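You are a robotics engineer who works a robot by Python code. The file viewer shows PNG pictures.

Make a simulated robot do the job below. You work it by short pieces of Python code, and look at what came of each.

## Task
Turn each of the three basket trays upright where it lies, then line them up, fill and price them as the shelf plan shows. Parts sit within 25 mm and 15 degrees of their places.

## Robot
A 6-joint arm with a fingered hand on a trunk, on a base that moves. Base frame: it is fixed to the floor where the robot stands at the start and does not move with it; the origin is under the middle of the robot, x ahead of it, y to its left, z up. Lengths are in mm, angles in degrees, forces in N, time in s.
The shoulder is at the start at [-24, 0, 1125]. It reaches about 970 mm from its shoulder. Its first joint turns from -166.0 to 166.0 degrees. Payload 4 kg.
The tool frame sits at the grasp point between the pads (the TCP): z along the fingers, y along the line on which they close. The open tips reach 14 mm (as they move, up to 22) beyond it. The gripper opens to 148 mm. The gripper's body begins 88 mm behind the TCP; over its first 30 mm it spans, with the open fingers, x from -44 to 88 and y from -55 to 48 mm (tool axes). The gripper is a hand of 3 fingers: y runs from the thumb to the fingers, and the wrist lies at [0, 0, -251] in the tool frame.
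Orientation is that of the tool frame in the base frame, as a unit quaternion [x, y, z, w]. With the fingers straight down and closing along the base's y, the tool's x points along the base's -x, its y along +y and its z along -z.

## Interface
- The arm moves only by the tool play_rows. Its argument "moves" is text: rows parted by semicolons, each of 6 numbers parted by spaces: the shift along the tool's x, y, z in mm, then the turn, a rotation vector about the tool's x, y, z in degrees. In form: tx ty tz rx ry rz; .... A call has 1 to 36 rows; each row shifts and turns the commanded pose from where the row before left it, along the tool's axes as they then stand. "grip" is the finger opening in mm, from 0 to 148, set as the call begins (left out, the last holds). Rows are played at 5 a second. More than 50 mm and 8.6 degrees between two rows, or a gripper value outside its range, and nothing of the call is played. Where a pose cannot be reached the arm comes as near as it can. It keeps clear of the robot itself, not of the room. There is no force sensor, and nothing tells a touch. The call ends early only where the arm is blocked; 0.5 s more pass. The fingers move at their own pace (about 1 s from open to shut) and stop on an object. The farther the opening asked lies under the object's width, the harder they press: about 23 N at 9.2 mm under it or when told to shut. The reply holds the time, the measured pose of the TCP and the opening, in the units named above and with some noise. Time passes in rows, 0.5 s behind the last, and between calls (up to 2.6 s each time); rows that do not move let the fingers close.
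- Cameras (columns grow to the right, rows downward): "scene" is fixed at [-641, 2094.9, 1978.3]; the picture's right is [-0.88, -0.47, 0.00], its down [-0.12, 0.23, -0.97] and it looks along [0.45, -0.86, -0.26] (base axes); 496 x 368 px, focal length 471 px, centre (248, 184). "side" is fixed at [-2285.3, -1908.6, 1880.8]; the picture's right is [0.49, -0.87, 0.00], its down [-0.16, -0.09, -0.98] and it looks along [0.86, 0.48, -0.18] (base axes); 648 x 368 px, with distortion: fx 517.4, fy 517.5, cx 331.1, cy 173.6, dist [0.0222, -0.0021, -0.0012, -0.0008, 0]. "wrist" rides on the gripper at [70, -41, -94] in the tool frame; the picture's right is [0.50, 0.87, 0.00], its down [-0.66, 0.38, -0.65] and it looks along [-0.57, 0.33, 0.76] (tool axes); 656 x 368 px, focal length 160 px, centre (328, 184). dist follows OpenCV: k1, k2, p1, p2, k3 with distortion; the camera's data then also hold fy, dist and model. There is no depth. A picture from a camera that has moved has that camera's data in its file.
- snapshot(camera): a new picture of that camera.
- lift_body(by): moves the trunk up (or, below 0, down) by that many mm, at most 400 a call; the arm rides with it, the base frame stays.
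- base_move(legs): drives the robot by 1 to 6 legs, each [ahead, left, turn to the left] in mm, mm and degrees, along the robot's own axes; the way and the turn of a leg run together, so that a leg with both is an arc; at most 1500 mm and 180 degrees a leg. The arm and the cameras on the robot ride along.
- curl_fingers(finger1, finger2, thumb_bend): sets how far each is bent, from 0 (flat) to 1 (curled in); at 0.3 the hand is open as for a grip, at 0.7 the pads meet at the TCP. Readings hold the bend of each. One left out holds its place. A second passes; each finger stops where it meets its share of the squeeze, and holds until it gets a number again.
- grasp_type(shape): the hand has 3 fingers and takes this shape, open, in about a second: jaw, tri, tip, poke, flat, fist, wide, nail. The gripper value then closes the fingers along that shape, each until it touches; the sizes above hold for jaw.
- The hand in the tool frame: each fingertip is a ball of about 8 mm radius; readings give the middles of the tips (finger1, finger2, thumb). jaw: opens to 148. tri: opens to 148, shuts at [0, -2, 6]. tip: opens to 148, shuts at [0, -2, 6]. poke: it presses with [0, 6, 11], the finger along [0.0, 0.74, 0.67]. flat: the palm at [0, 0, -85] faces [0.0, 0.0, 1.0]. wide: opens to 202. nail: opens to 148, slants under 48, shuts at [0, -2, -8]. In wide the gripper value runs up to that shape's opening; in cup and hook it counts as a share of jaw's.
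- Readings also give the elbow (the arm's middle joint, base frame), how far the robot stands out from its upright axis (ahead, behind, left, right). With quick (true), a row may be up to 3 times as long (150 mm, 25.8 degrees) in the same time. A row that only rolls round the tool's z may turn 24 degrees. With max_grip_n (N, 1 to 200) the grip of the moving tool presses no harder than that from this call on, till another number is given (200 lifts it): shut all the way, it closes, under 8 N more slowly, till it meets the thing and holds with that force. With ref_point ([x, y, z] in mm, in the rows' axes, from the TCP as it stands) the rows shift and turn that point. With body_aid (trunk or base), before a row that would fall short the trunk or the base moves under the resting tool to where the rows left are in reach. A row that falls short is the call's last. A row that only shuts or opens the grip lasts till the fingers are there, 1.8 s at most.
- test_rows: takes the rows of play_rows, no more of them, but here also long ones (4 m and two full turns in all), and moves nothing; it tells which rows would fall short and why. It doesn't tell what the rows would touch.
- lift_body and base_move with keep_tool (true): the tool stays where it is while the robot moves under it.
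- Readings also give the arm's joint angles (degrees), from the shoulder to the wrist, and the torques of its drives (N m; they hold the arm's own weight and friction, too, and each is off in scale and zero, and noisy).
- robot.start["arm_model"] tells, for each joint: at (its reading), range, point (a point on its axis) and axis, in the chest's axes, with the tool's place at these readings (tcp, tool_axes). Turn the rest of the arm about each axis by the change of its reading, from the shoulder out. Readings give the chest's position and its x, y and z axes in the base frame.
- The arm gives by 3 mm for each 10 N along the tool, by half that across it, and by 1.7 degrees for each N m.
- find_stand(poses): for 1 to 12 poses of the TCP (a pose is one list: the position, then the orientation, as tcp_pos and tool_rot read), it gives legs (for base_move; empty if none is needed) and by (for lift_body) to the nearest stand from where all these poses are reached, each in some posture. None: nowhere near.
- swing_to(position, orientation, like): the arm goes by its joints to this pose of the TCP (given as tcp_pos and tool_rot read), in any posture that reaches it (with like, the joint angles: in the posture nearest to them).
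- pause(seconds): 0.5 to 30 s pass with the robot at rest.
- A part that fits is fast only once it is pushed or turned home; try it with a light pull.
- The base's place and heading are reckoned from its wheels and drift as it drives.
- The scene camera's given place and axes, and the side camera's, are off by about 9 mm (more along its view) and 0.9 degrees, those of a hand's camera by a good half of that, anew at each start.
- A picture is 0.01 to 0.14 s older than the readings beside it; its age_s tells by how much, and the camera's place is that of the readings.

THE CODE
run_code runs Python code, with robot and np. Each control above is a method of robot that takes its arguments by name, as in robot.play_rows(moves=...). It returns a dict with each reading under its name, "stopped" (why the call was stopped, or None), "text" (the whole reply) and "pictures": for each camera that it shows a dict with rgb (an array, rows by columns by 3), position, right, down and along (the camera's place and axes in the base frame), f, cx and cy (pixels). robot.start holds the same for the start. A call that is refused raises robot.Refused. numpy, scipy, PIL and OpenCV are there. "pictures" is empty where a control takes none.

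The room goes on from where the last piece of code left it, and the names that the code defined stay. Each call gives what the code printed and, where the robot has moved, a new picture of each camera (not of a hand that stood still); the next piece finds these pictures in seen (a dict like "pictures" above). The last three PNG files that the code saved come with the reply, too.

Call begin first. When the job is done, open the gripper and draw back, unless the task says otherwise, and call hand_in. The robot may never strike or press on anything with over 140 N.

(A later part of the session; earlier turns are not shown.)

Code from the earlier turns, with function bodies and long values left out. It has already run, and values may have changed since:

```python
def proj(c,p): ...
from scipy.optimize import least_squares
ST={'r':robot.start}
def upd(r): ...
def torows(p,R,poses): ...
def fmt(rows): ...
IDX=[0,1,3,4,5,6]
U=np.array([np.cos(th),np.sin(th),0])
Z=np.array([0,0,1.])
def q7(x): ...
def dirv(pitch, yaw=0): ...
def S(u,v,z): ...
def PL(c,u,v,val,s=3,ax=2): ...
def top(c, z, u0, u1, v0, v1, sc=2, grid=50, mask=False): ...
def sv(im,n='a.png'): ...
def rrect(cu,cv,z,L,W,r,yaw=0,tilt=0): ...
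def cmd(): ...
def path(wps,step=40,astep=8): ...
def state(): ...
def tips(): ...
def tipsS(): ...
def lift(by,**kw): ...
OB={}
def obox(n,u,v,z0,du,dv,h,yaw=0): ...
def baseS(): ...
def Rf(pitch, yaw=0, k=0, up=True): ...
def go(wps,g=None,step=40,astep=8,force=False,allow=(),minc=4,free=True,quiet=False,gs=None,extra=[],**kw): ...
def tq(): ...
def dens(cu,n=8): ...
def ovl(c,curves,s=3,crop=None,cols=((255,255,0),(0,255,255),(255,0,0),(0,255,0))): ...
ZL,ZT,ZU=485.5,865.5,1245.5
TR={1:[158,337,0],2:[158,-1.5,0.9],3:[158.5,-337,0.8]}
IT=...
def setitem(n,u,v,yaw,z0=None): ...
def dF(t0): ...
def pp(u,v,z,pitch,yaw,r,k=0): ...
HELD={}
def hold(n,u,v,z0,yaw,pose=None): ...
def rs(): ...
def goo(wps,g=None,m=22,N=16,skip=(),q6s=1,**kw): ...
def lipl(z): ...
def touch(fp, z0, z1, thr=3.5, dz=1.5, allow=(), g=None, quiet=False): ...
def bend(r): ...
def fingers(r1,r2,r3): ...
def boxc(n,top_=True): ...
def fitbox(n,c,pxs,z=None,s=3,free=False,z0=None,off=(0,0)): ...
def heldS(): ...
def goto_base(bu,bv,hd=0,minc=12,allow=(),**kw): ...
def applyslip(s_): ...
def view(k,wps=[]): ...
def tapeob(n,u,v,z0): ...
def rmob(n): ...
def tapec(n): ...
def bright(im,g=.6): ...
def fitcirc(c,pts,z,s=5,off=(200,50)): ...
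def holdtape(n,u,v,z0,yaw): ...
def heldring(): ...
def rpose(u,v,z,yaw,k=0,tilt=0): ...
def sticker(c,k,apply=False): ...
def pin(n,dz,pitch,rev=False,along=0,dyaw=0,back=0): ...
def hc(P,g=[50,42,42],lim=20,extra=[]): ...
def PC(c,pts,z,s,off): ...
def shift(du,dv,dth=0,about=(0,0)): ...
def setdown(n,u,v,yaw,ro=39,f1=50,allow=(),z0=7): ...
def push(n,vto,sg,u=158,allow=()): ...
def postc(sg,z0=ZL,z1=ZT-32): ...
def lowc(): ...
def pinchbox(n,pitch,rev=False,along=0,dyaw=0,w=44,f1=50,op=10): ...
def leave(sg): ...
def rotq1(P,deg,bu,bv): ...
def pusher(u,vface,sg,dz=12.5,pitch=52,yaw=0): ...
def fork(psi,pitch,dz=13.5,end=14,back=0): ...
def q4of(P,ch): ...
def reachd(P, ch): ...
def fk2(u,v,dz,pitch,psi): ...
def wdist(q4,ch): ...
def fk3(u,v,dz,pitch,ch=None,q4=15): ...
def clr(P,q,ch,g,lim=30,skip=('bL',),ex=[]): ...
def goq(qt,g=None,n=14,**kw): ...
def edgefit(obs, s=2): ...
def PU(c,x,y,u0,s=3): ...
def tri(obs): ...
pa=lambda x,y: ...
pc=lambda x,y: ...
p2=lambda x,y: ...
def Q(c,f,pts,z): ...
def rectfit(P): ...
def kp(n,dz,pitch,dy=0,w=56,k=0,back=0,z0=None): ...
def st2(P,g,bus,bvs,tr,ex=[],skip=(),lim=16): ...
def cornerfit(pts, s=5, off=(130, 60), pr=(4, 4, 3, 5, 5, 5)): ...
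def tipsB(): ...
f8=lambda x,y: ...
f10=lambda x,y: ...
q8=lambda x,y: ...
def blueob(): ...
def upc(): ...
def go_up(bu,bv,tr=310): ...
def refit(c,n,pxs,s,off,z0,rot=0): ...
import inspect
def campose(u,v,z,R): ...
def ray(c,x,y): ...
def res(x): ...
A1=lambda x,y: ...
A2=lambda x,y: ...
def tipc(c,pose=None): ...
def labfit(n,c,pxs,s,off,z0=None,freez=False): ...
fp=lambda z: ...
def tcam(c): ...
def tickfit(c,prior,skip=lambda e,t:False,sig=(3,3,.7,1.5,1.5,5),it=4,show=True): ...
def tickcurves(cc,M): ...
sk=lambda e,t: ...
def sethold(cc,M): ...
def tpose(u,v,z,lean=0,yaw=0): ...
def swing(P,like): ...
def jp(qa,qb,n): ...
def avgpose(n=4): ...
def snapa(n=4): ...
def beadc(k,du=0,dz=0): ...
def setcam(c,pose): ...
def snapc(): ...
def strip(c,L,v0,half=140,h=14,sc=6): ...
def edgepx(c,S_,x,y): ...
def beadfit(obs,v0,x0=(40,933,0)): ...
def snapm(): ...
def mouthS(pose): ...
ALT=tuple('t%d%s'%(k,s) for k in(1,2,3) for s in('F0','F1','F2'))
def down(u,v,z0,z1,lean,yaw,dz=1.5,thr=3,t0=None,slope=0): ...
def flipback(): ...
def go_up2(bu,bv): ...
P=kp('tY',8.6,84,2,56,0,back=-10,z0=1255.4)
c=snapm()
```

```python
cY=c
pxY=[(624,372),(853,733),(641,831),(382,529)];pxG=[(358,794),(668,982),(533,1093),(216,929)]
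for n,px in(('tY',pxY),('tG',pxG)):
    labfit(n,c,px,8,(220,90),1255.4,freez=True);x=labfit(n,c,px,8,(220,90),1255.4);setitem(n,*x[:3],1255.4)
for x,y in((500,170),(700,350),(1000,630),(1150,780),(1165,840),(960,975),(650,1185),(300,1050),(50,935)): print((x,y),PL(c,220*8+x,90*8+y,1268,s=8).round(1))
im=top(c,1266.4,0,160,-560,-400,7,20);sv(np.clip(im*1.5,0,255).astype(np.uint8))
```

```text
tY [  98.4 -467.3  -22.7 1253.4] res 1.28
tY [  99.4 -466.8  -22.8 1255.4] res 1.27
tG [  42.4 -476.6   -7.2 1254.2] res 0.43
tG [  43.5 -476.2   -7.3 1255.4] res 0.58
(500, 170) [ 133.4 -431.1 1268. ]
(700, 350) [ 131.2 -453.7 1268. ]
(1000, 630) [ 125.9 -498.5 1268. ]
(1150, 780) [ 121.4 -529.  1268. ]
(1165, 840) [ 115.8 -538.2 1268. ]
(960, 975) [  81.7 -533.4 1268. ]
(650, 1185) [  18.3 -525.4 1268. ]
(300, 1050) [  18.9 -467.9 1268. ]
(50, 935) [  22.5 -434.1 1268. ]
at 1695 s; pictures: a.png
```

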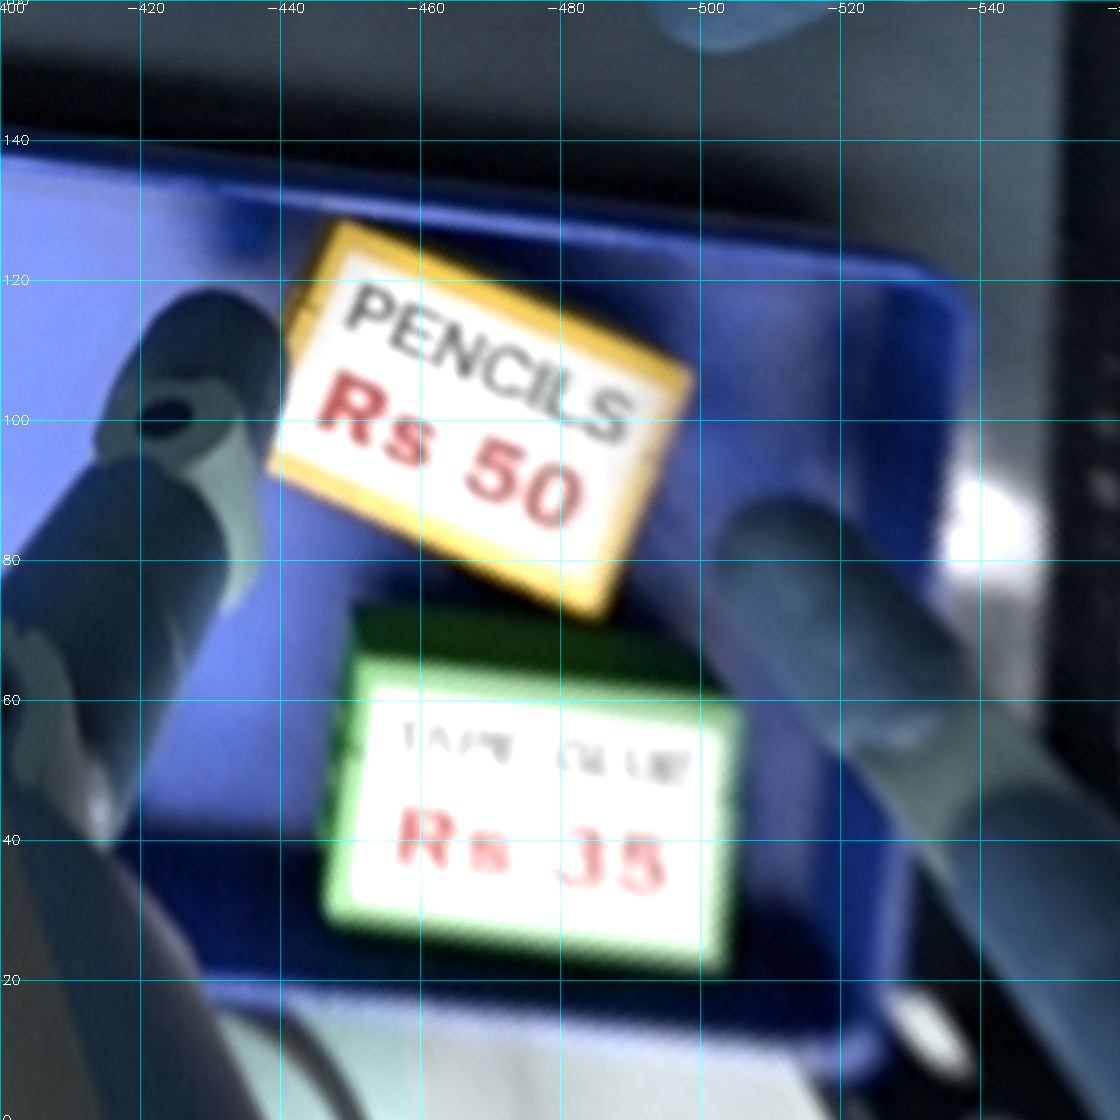

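```python
AL=('tY','bU','bl0','tG','blB')
fp=lambda z:kp('tY',z-1255.4,84,2.5,56,0,back=-10,z0=1255.4)
go([fp(1276)],allow=AL,quiet=True)
z=touch(fp,1270,1259,thr=2.5,dz=1,allow=AL);print(z,tipsS())
c=snapm();sv(ovl(c,[boxc('tY')]+tipc(c,c['pose']),s=8,crop=(220,90,420,240)))
```

```text
touch [(1269.0, 0.7), (1268.0, -0.1), (1267.0, 0.2), (1266.0, 0.5), (1265.0, 0.0), (1264.0, 0.6), (1263.0, 2.8)]
1263.0 [[ 167.38 -491.83 1270.56]
 [  91.94 -503.83 1263.55]
 [ 118.38 -431.82 1262.83]]
at 1701 s; pictures: scene, wrist, side, a.png
```

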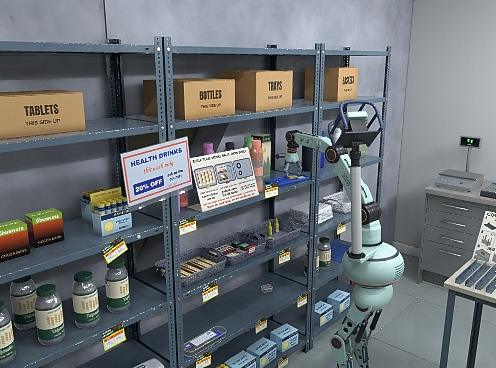

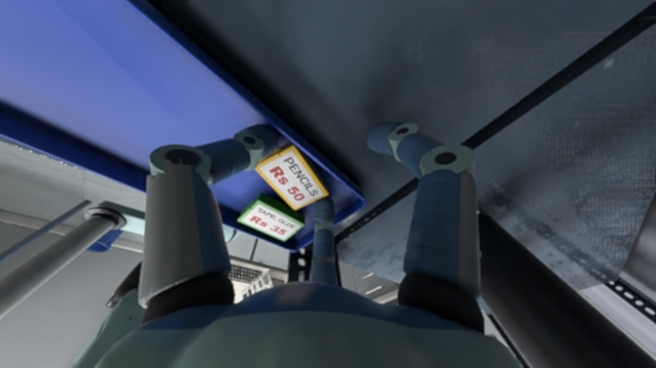

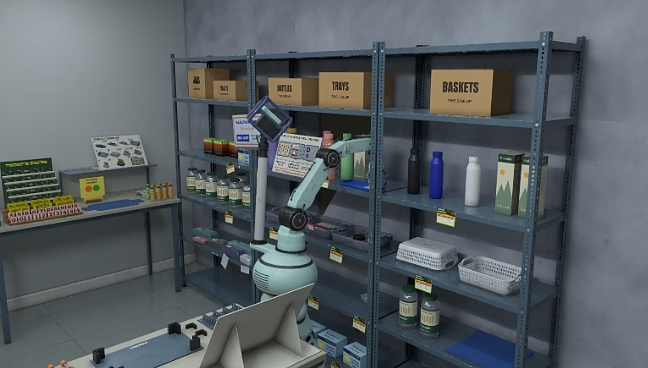

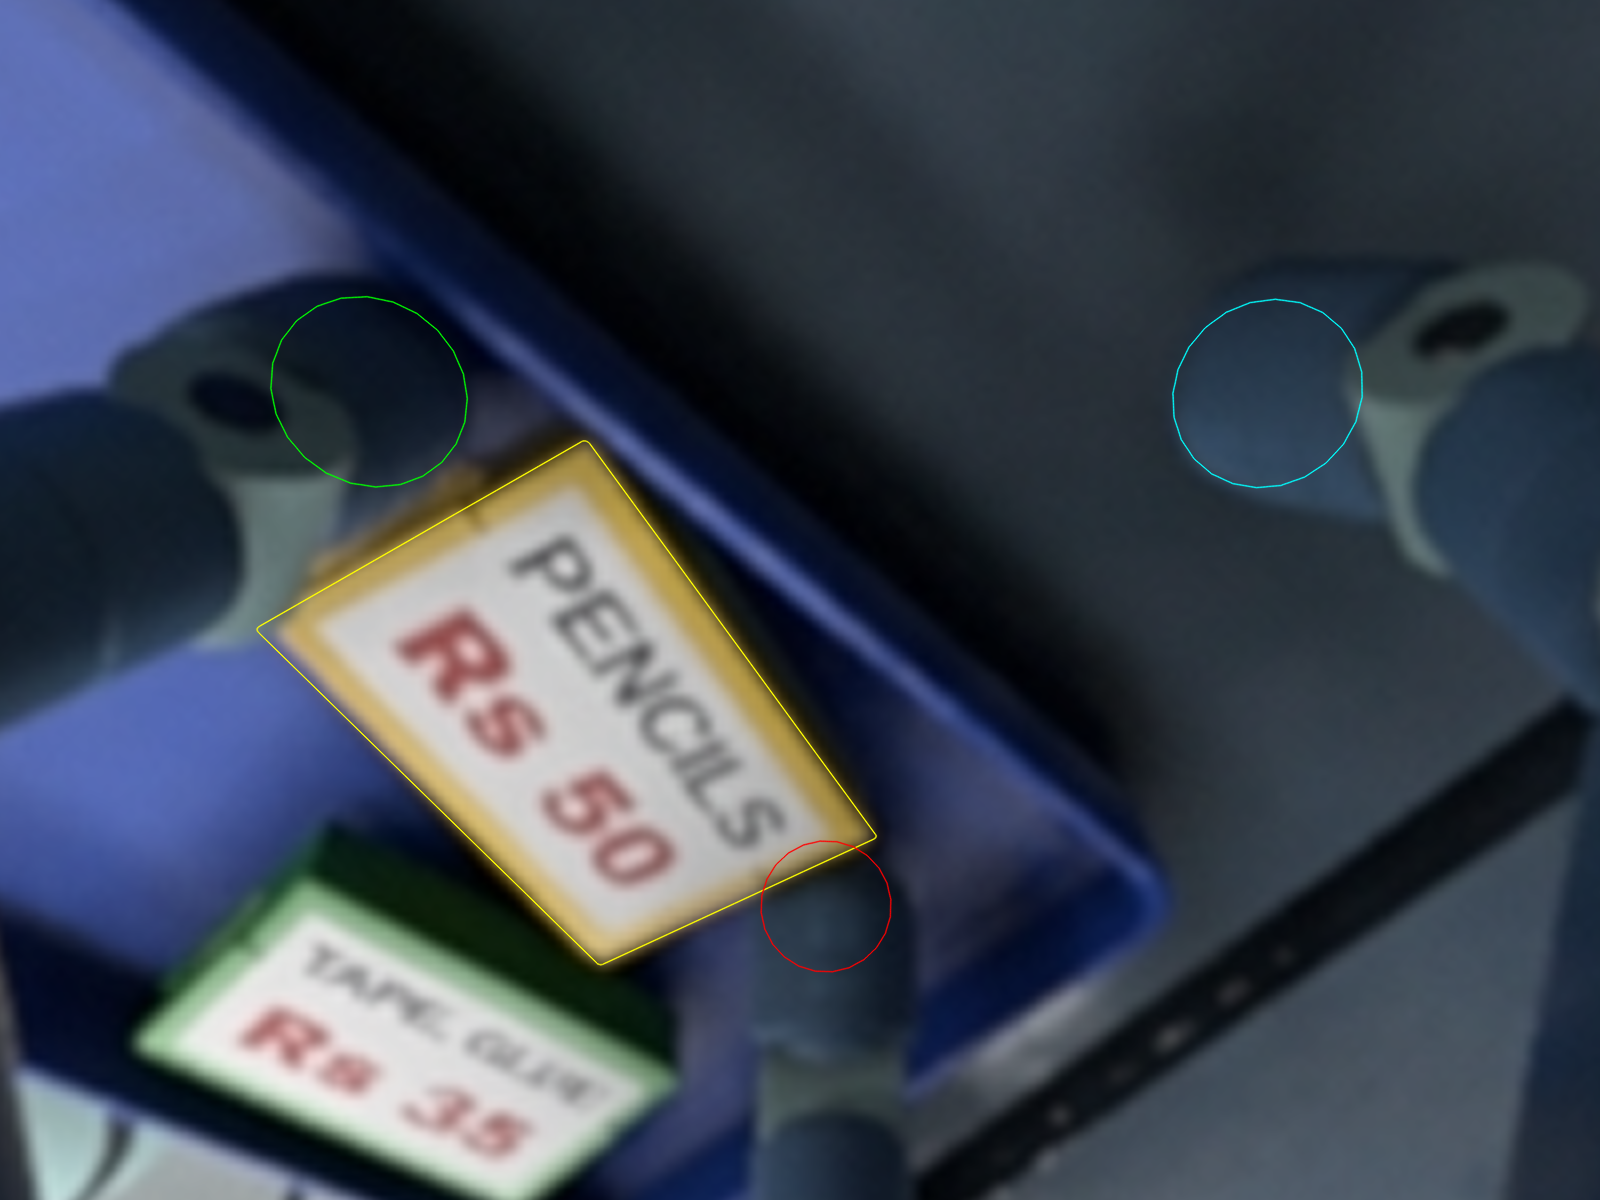

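```python
P=fp(1264.3);Pg=(P[0]-1.2*dirv(0,-22.8+90),P[1])
go([Pg],allow=AL,quiet=True,free=False);t0=tq()
fingers(45,32.5,39);print(rs(),tipsS(),dF(t0).round(1))
cg=snapm()
hold('tY',*IT['tY'][:2],1255.7,IT['tY'][2],pose=Pg);prior=(HELD['c'].copy(),HELD['M'].copy())
cc,M=tickfit(cg,prior,sk)
go([(Pg[0]+6*Z-1*U,Pg[1]),(Pg[0]+14*Z-3*U,Pg[1])],step=6,allow=AL,quiet=True,extra=HELD['ex'])
c=snapm();cc,M=tickfit(c,prior,sk);print(rs(),((tips()-cc)@M).round(1))
sv(ovl(tcam(c),tickcurves(cc,M),s=8,crop=(220,90,420,240)))
```

```text
[np.float64(45.15584126112589), np.float64(39.168992838723845), np.float64(39.200127550812894)] [[ 168.77 -493.53 1271.36]
 [  98.06 -503.43 1263.44]
 [ 120.51 -438.51 1265.18]] [0.7 0.5 0.5]
fit [ 0.44 -1.7   0.21 -2.21  3.08  1.07] rms px 0.15
fit [-1.25 -0.24  3.28  1.48 13.38  0.73] rms px 0.19
[np.float64(45.15584126112589), np.float64(39.168992838723845), np.float64(39.200127550812894)] [[ 70.6   1.3  29.4]
 [ 12.4 -35.2   8.4]
 [  8.3  33.4   7.3]]
at 1705 s; pictures: scene, wrist, side, a.png
```

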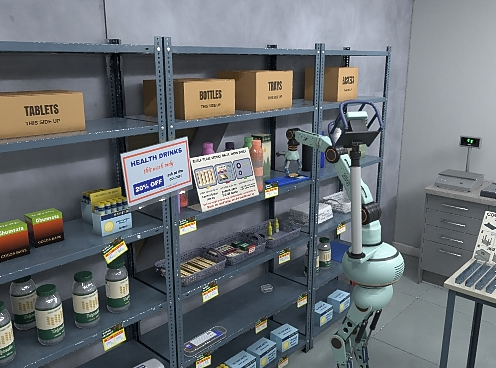

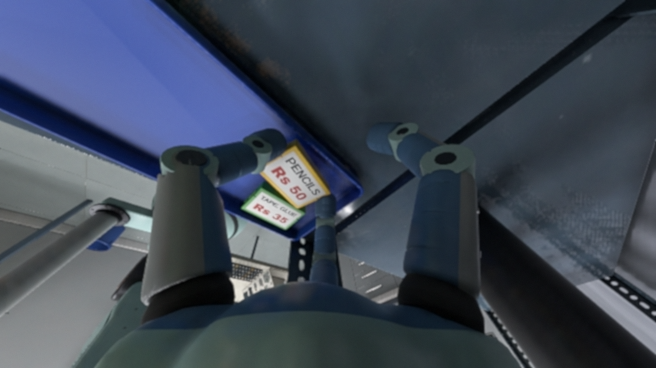

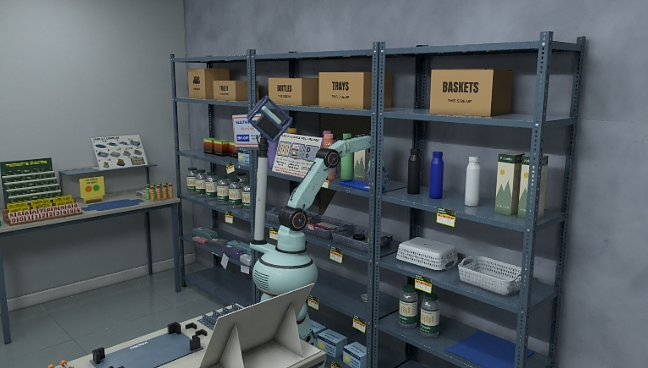

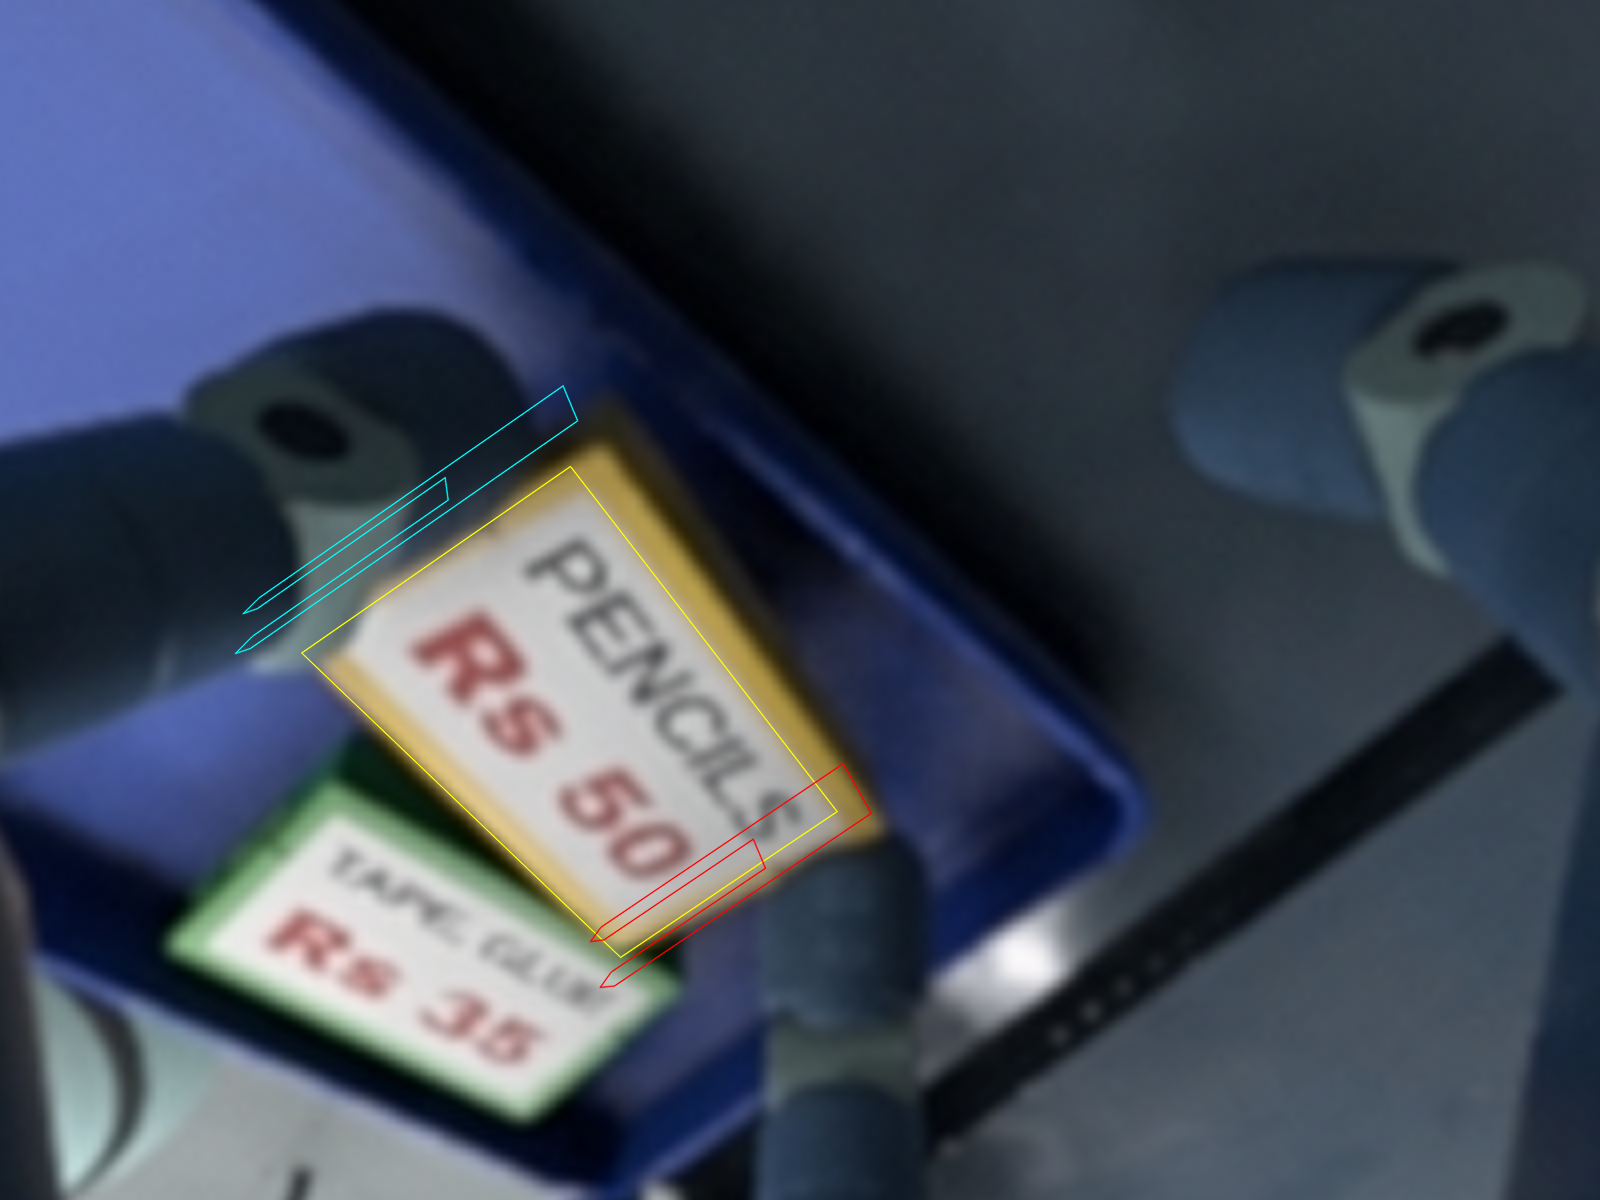

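```python
src_=inspect.getsource(tickfit).replace("W=c['rgb'][...,:3].astype(float).min(2)","W=c['rgb'][...,:3].astype(float)@np.array(WCH)")
exec(src_)
WCH=(-1,0,1.)
pr2=(prior[0]+prior[1]@[1,-1.5,0],prior[1])
tickfit(cg,pr2,sk);cc,M=tickfit(c,pr2,sk);tickfit(c,pr2,sk,sig=(5,5,5,5,5,5));print(((tips()-cc)@M).round(1))
sv(ovl(tcam(c),tickcurves(cc,M),s=8,crop=(220,90,420,240)))
```

```text
fit [-0.22 -0.4   0.21  2.22  2.06 -0.01] rms px 0.1
fit [-0.16 -0.41  0.12  2.73  1.52 -0.19] rms px 0.1
fit [-0.35 -0.46 -0.04  2.98  2.15 -0.22] rms px 0.09
[[ 72.9   4.4  17.2]
 [ 12.1 -33.1   9.5]
 [  7.   35.4   7.8]]
at 1705 s; pictures: a.png
```

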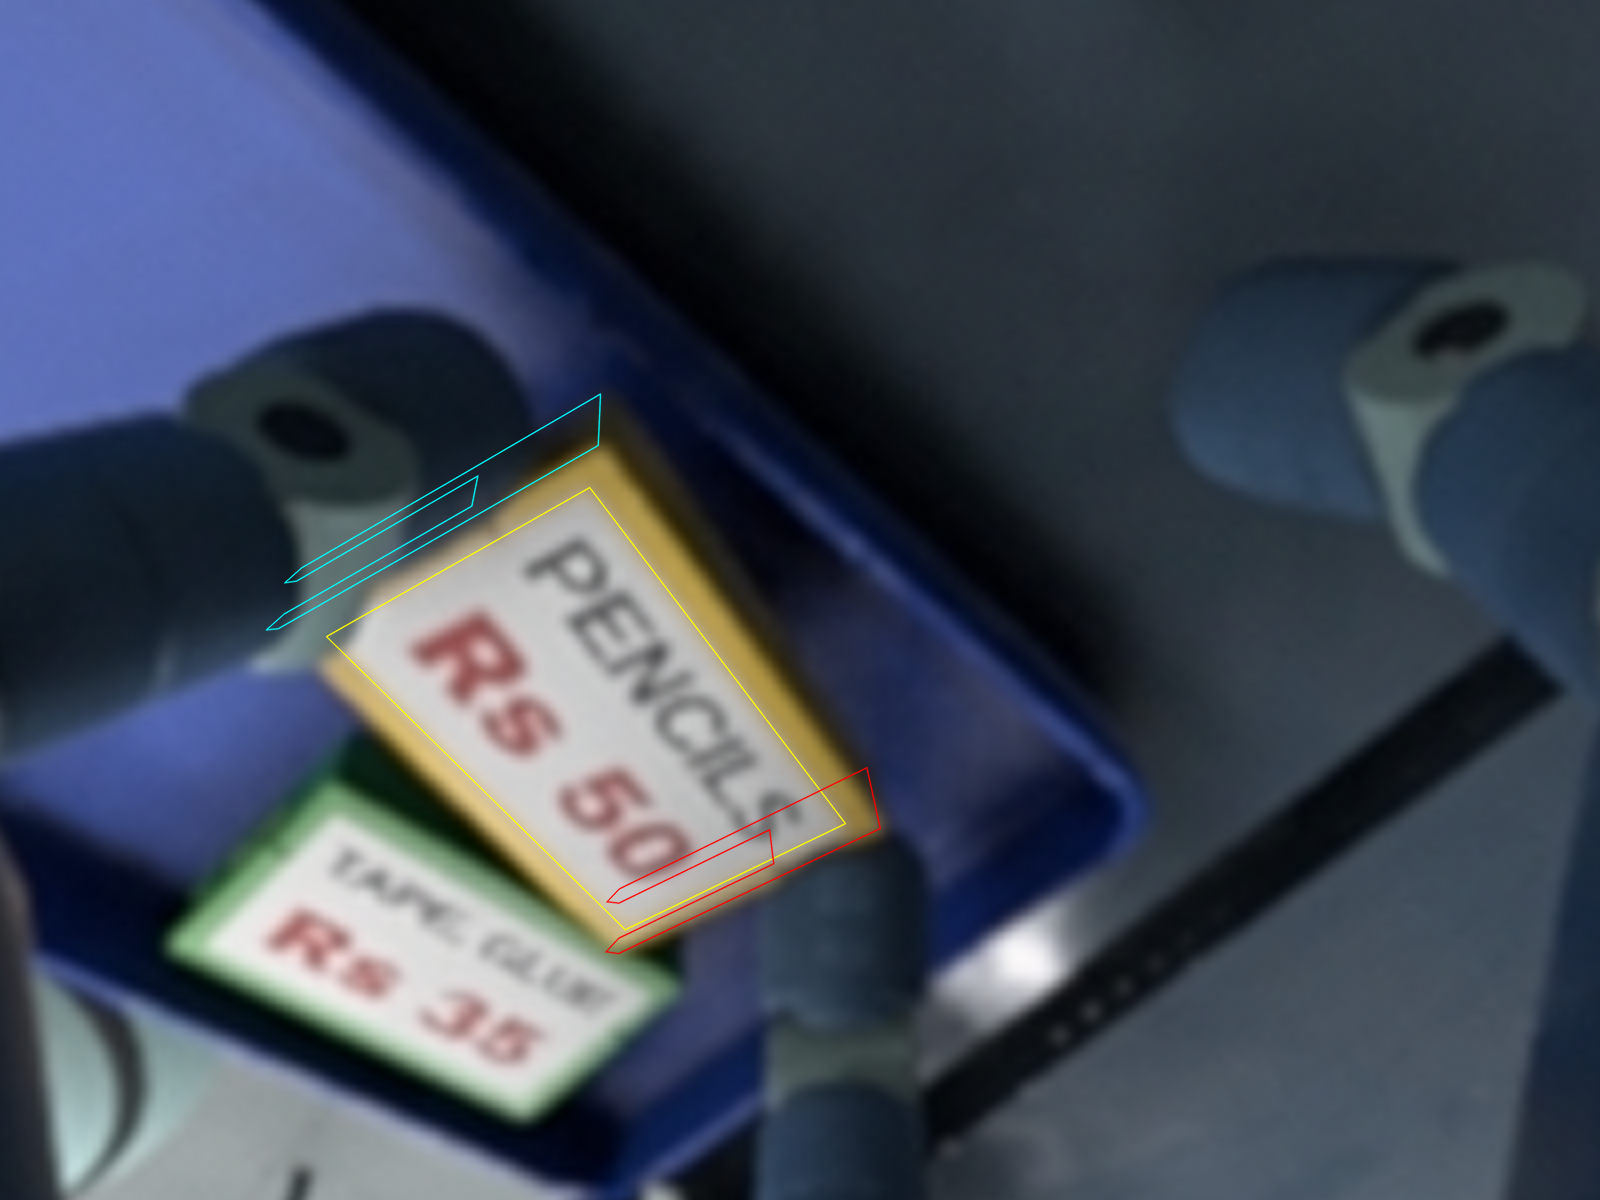

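```python
sethold(cc,M)
go([pp(92,-462,1289,74,-17,39),pp(50,-440,1303,60,-12,39),pp(0,-410,1318,54,-5,39),pp(-50,-388,1325,50,0,39)],extra=HELD['ex'],step=12,astep=4,allow=('tY',))
fingers(18,32.5,39) if False else upd(robot.curl_fingers(finger1=bend(18)))
c=snapm();tickfit(c,(cc,M),sk);print(rs());state()
```

```text
chk n=19 err 0.0 dq 6 q4 52..114 q5 -4..0 q6 45..90 q7 60..72 {'bU': '19 held@0', 'b4': '9 fore@2', 'blF': '18 held@7', 'blB': '13 held@0', 'bl0': '15 held@0', 'tG': '8 held@1'}
fit [ 0.41  0.43 -0.04 -0.87 -0.38  0.07] rms px 0.09
[np.float64(34.386189088062665), np.float64(39.168992838723845), np.float64(39.40012690334893)]
t 1710.4 tcpS [ -38.71 -387.73 1344.3 ] z [0.64, -0.0, -0.77] y [0.38, -0.86, 0.32] gap 48.9 q [ -0.4 -23.4 113.6   0.2  45.2  59.5] trunk -309.0
at 1710 s; pictures: scene, wrist, side
```

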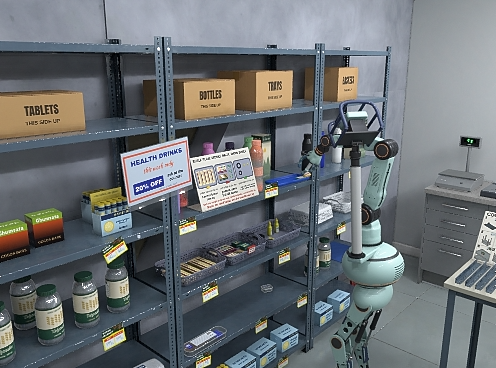

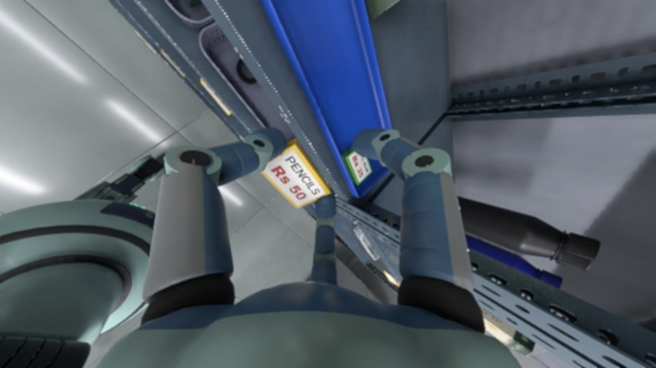

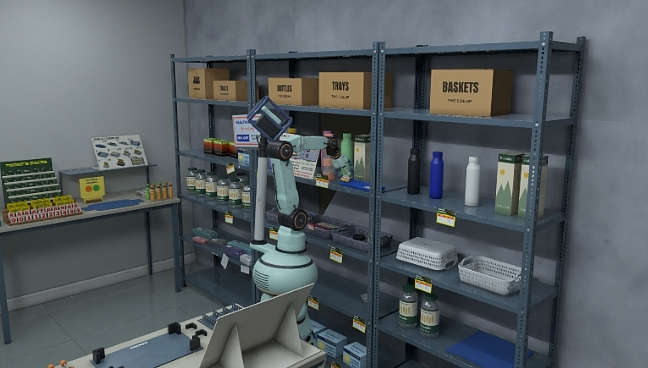

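```python
goto_base(-588,-388);goto_base(-600,-2);goto_base(-690,337);r=lift(-312);print(r['stopped']);state();print(rs())
def flip():
    q0=np.array(ST['r']['joint angles']);qa=q0.copy();qa[4]=0;qb=q7([q0[0],-1.7,124,0,-57.4,q0[6]])
    w=jp(qa,qb,18);r=robot.test_rows(moves=fmt(torows(*cmd(),path(w,40,8))));print(r['text'].split('\n')[0]);assert r['text'].startswith('every')
    go(w,extra=HELD['ex'],quiet=True);state()
flip();c=snapm();print(rs());cc,M=tickfit(c,(HELD['c'],HELD['M']),sk)
sv(ovl(c,[beadc(1),lipl(ZT),beadc(2)],s=2.8))
```

```text
base [-584.39 -388.12   -0.38]
base [-596.32    9.59   -0.68]
base [-694.74  343.68   -0.78]
None
t 1724.3 tcpS [-278.91  334.69 1035.4 ] z [0.64, -0.0, -0.77] y [0.38, -0.87, 0.32] gap 48.9 q [ -0.4 -32.2 113.    0.   45.6  59.6] trunk 0.0
[np.float64(34.386189088062665), np.float64(39.168992838723845), np.float64(39.40012690334893)]
every row is in reach
t 1728.3 tcpS [ -77.26  334.33 1033.7 ] z [0.98, -0.01, 0.2] y [-0.11, -0.86, 0.49] gap 48.6 q [ -0.6  -1.7 124.1   0.1 -57.7  59.4] trunk 0.0
[np.float64(34.386189088062665), np.float64(39.168992838723845), np.float64(39.40012690334893)]
fit [ 0.43  0.36  0.17 -0.73  0.67  0.01] rms px 0.09
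at 1729 s; pictures: scene, wrist, side, a.png
```

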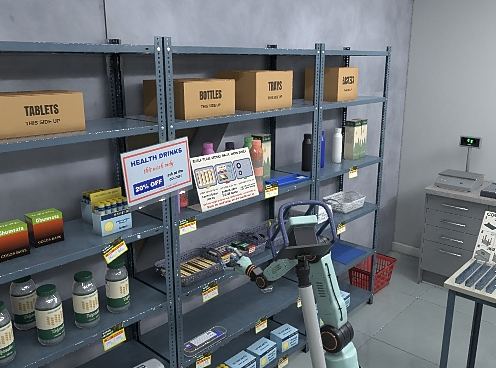

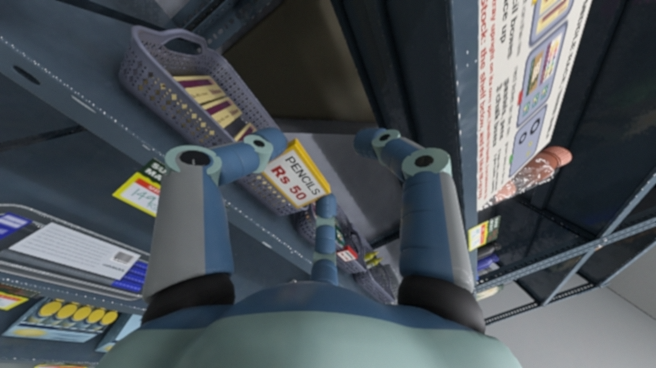

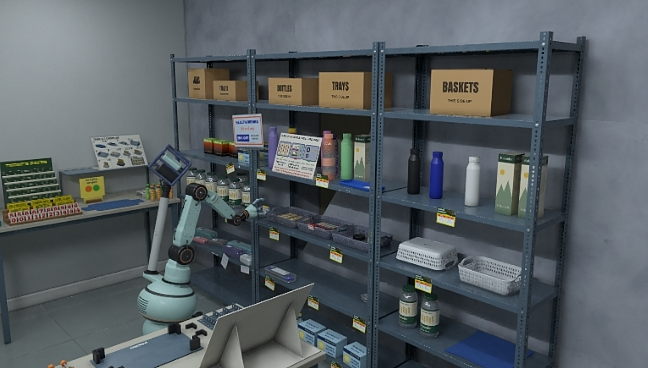

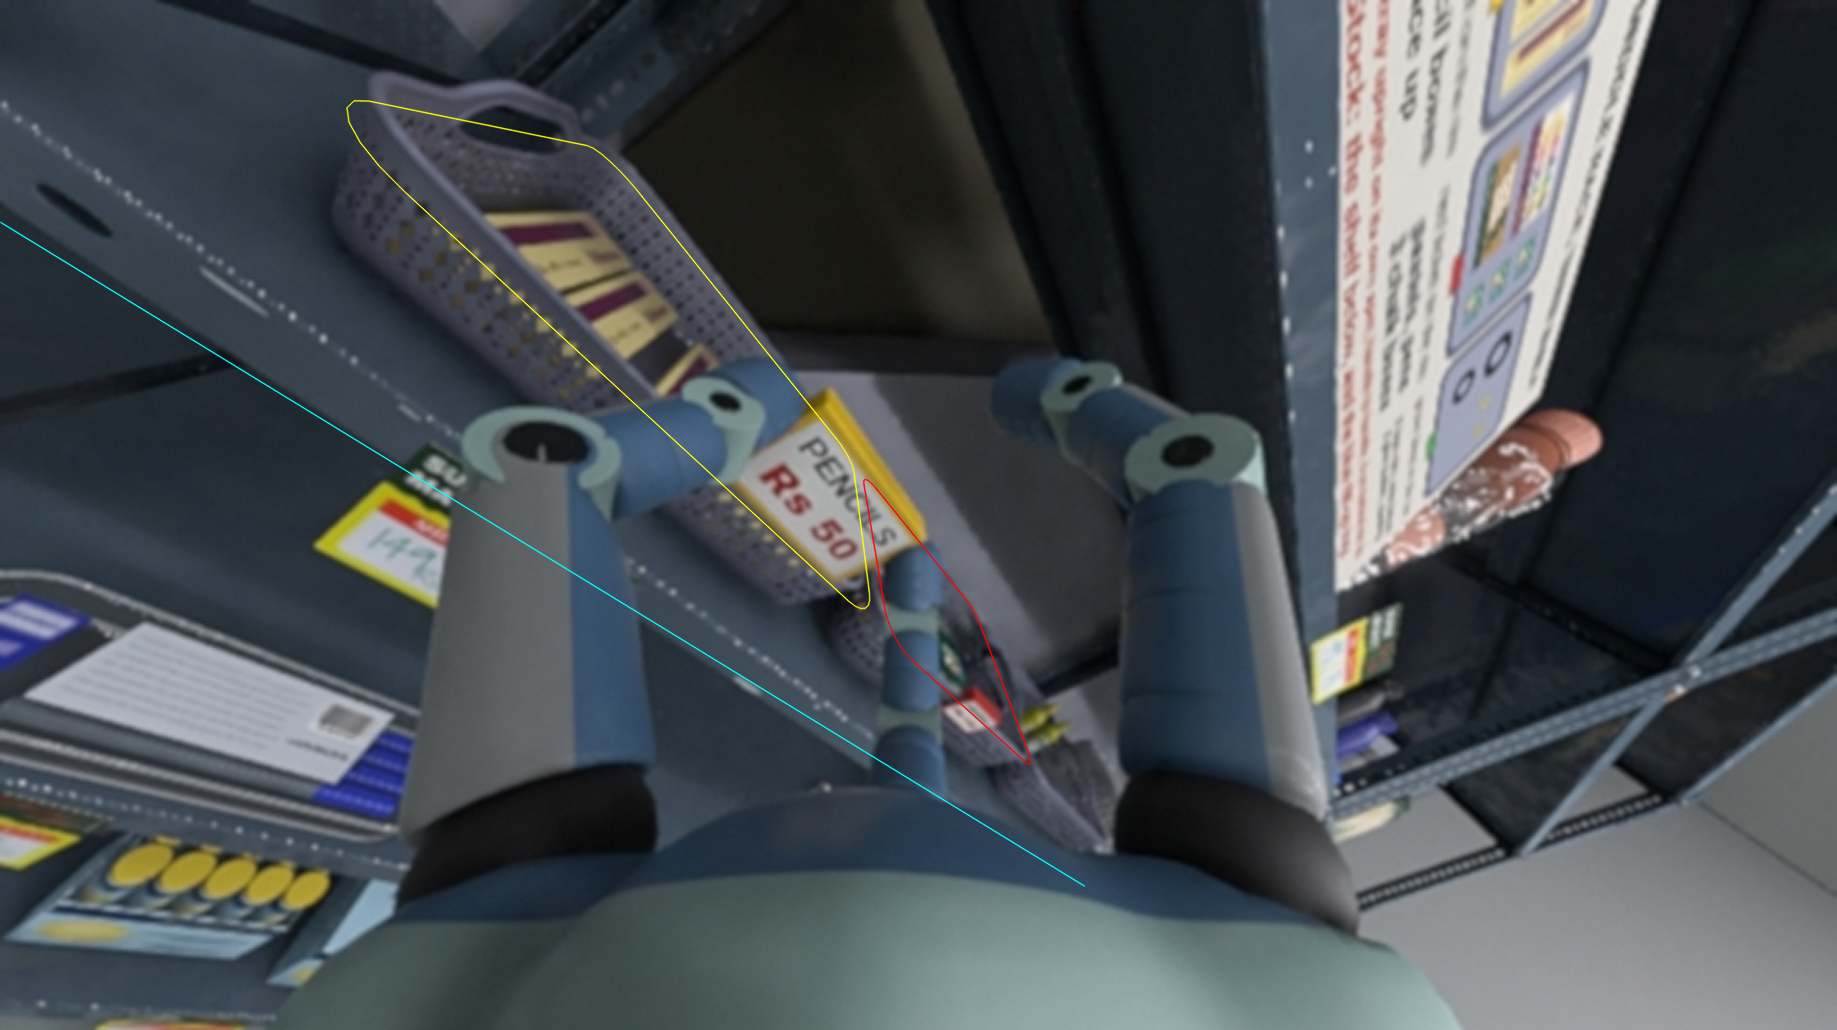

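```python
sethold(cc,M)
def rimfit(c,k,pxs,s,off=(0,0),z=932.3,apply=True):
    Pp=np.array([PL(c,x+off[0]*s,y+off[1]*s,z,s=s)[:2] for x,y in pxs]);px=np.array(pxs)/s+off
    def f(x):
        C=proj(c,dens(rrect(x[0],x[1],z,327-7,257-8,30,x[2])));C=np.concatenate([np.linspace(a,b,12) for a,b in zip(C[:-1],C[1:])])
        return np.r_[[np.linalg.norm(C-p,axis=1).min() for p in px],(x[2]-TR[k][2])*.3]
    s_=least_squares(f,np.array(TR[k],float)+[5,5,0],diff_step=None,x_scale=[1,1,.3],method='trf',jac='3-point');print(s_.x.round(1),s_.fun.round(1));return s_.x
for p in [(385,84),(380,105),(395,140),(470,225),(600,355),(585,138),(625,165),(740,320),(868,592)]: print(p,PL(c,*p,932.3,s=2.8).round(1))
```

```text
(385, 84) [ 86.6 505.1 932.3]
(380, 105) [ 70.5 496.1 932.3]
(395, 140) [ 58.7 483.8 932.3]
(470, 225) [ 51.3 454.3 932.3]
(600, 355) [ 47.2 397.1 932.3]
(585, 138) [264.2 502.  932.3]
(625, 165) [307.1 486.6 932.3]
(740, 320) [283.3 355.1 932.3]
(868, 592) [ 66.6 177.3 932.3]
at 1729 s; pictures: none, as the robot has not moved
```

```python
shift(13,4,0,(158,337))
def rimviews(v,pts=((0,915),(10,945),(40,965),(75,985))):
    VW=[]
    for u,z in pts:
        go([tpose(u,v,z,5,0)],extra=HELD['ex'],step=20,quiet=True,free=False);VW.append(snapm())
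    return VW
go([tpose(-30,337,950,5,0)],extra=HELD['ex'],step=20)
VW=rimviews(337)
SS=[strip(c,(34,932,0),337) for c in VW];sv(np.vstack([np.pad(s[0],((0,4),(0,0),(0,0))) for s in SS]))
sv(ovl(VW[2],[beadc(1)]+[boxc(n) for n in('pA','pE','pC','pD','pB')],s=4,crop=(0,0,400,300)),'b.png')
```

```text
chk n=4 err 0.0 dq 3 q4 118..124 q5 0..3 q6 -64..-58 q7 55..59 {}
at 1736 s; pictures: scene, wrist, side, a.png, b.png
```

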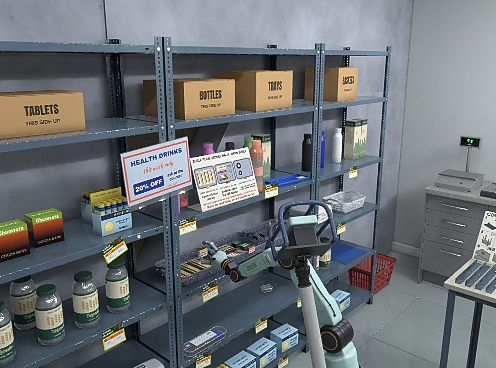

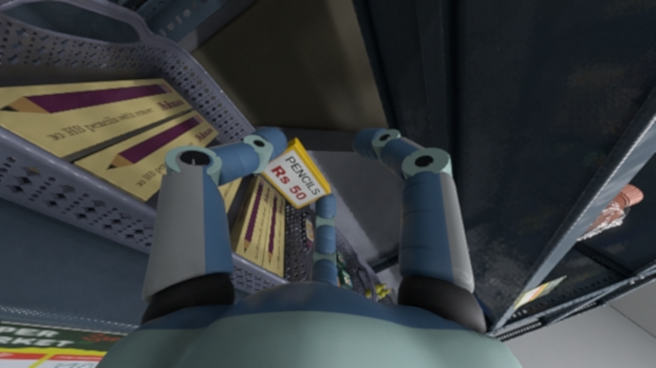

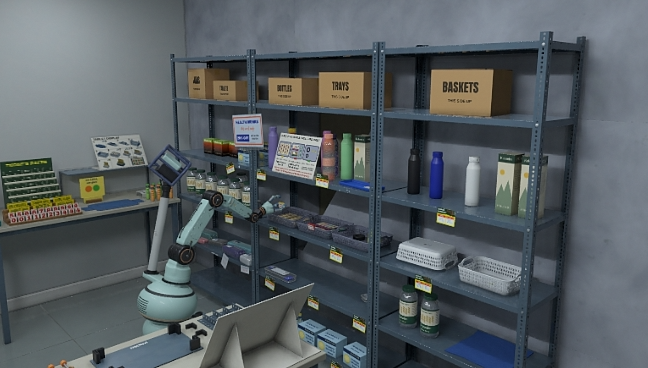

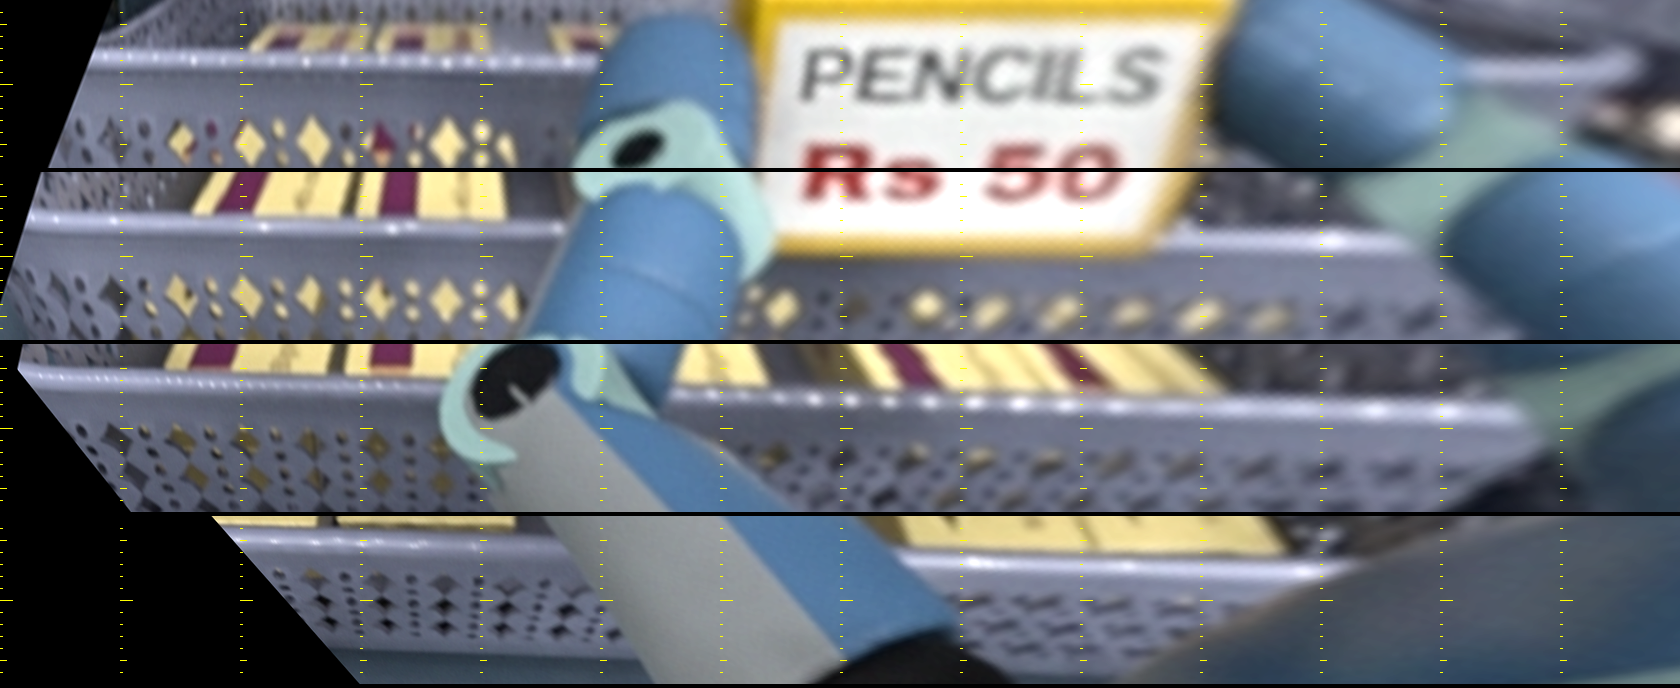

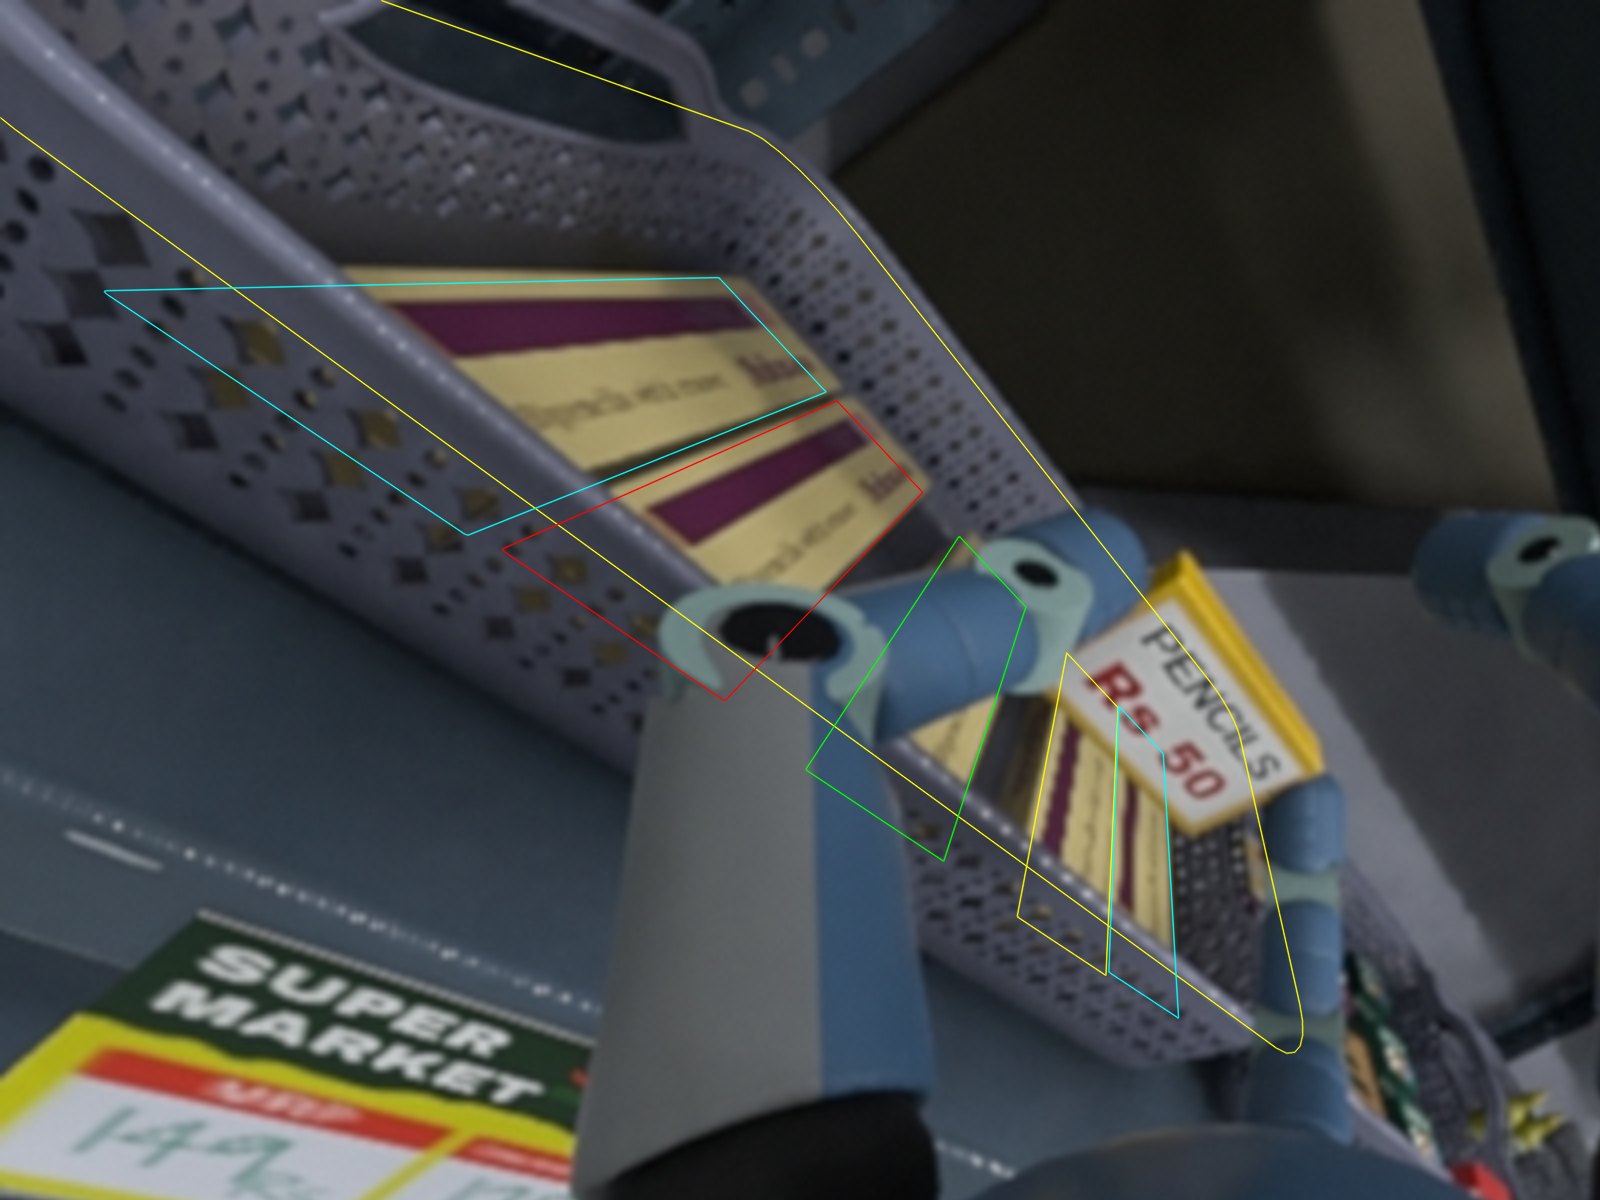

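```python
E_=[(0,130,47),(0,500,53),(0,1520,56),(1,230,42),(1,480,47),(1,1300,56),(2,200,27),(2,420,33),(2,740,42),(2,1100,49),(2,1400,55),(3,280,10),(3,480,14),(3,950,32),(3,1250,40)]
bx=beadfit([(VW[i],edgepx(VW[i],SS[i][1],x,y)) for i,x,y in E_],337)
for c in VW: tickfit(c,(HELD['c'],HELD['M']),sk)
```

```text
bead [ 42.56 932.15  -2.23] res [ 0.6  0.1  1.3 -0.5 -0.7 -0.  -0.3 -0.5 -0.8 -0.6 -0.4  0.5  0.9  0.2  0.4]
fit [0.01 0.06 0.03 0.04 0.27 0.  ] rms px 0.1
fit [ 0.    0.    0.04 -0.03  0.18  0.15] rms px 0.08
fit [-0.04 -0.04  0.03 -0.13  0.41  0.17] rms px 0.1
fit [-0.07 -0.03  0.05 -0.21  0.48  0.07] rms px 0.09
at 1736 s; pictures: none, as the robot has not moved
```

```python
uu,vv,yy=41.2,338,-2.1;L=(42.56,932.15,-2.23)
go([tpose(uu,vv,960,5,yy),tpose(uu,vv,939,5,yy)],extra=HELD['ex'],step=12,quiet=True,free=False,allow=ALT)
go([tpose(uu,vv,938,5,yy)],extra=HELD['ex'],quiet=True,free=False,allow=ALT)
c0_=snapm();print(mouthS(c0_['pose']));tickfit(c0_,(HELD['c'],HELD['M']),sk)
z,t0=down(uu,vv,936,927,5,yy,dz=1,thr=2.5)
c=snapm();print(mouthS(c['pose']));tickfit(c,(HELD['c'],HELD['M']),sk)
sv(np.vstack([strip(x,L,337,h=20)[0] for x in(c0_,c)]))
```

```text
(array([ 42.2, 339.6, 939.5]), 'lean', np.float64(5.1), 'yaw', np.float64(-2.0), 'roll', np.float64(-0.3))
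fit [-0.06  0.    0.1  -0.12  0.4   0.22] rms px 0.1
936.0:[-0.4, -0.1, -0.2] 935.0:[1.0, -0.0, -0.0] 934.0:[0.9, -0.0, -0.0] 933.0:[0.3, -0.2, -0.1] 932.0:[0.9, -0.2, -0.2] 931.0:[1.0, -0.1, 0.0] 930.0:[0.0, -0.0, 0.0] 929.0:[1.4, 0.1, 0.1] 928.0:[1.3, -0.2, -0.0] 927.0:[-0.8, 0.4, 0.1]
(array([ 42.3, 338.1, 928.6]), 'lean', np.float64(5.2), 'yaw', np.float64(-2.0), 'roll', np.float64(-0.2))
fit [-0.   -0.02  0.05 -0.14  0.27  0.07] rms px 0.09
at 1744 s; pictures: scene, wrist, side, a.png
```

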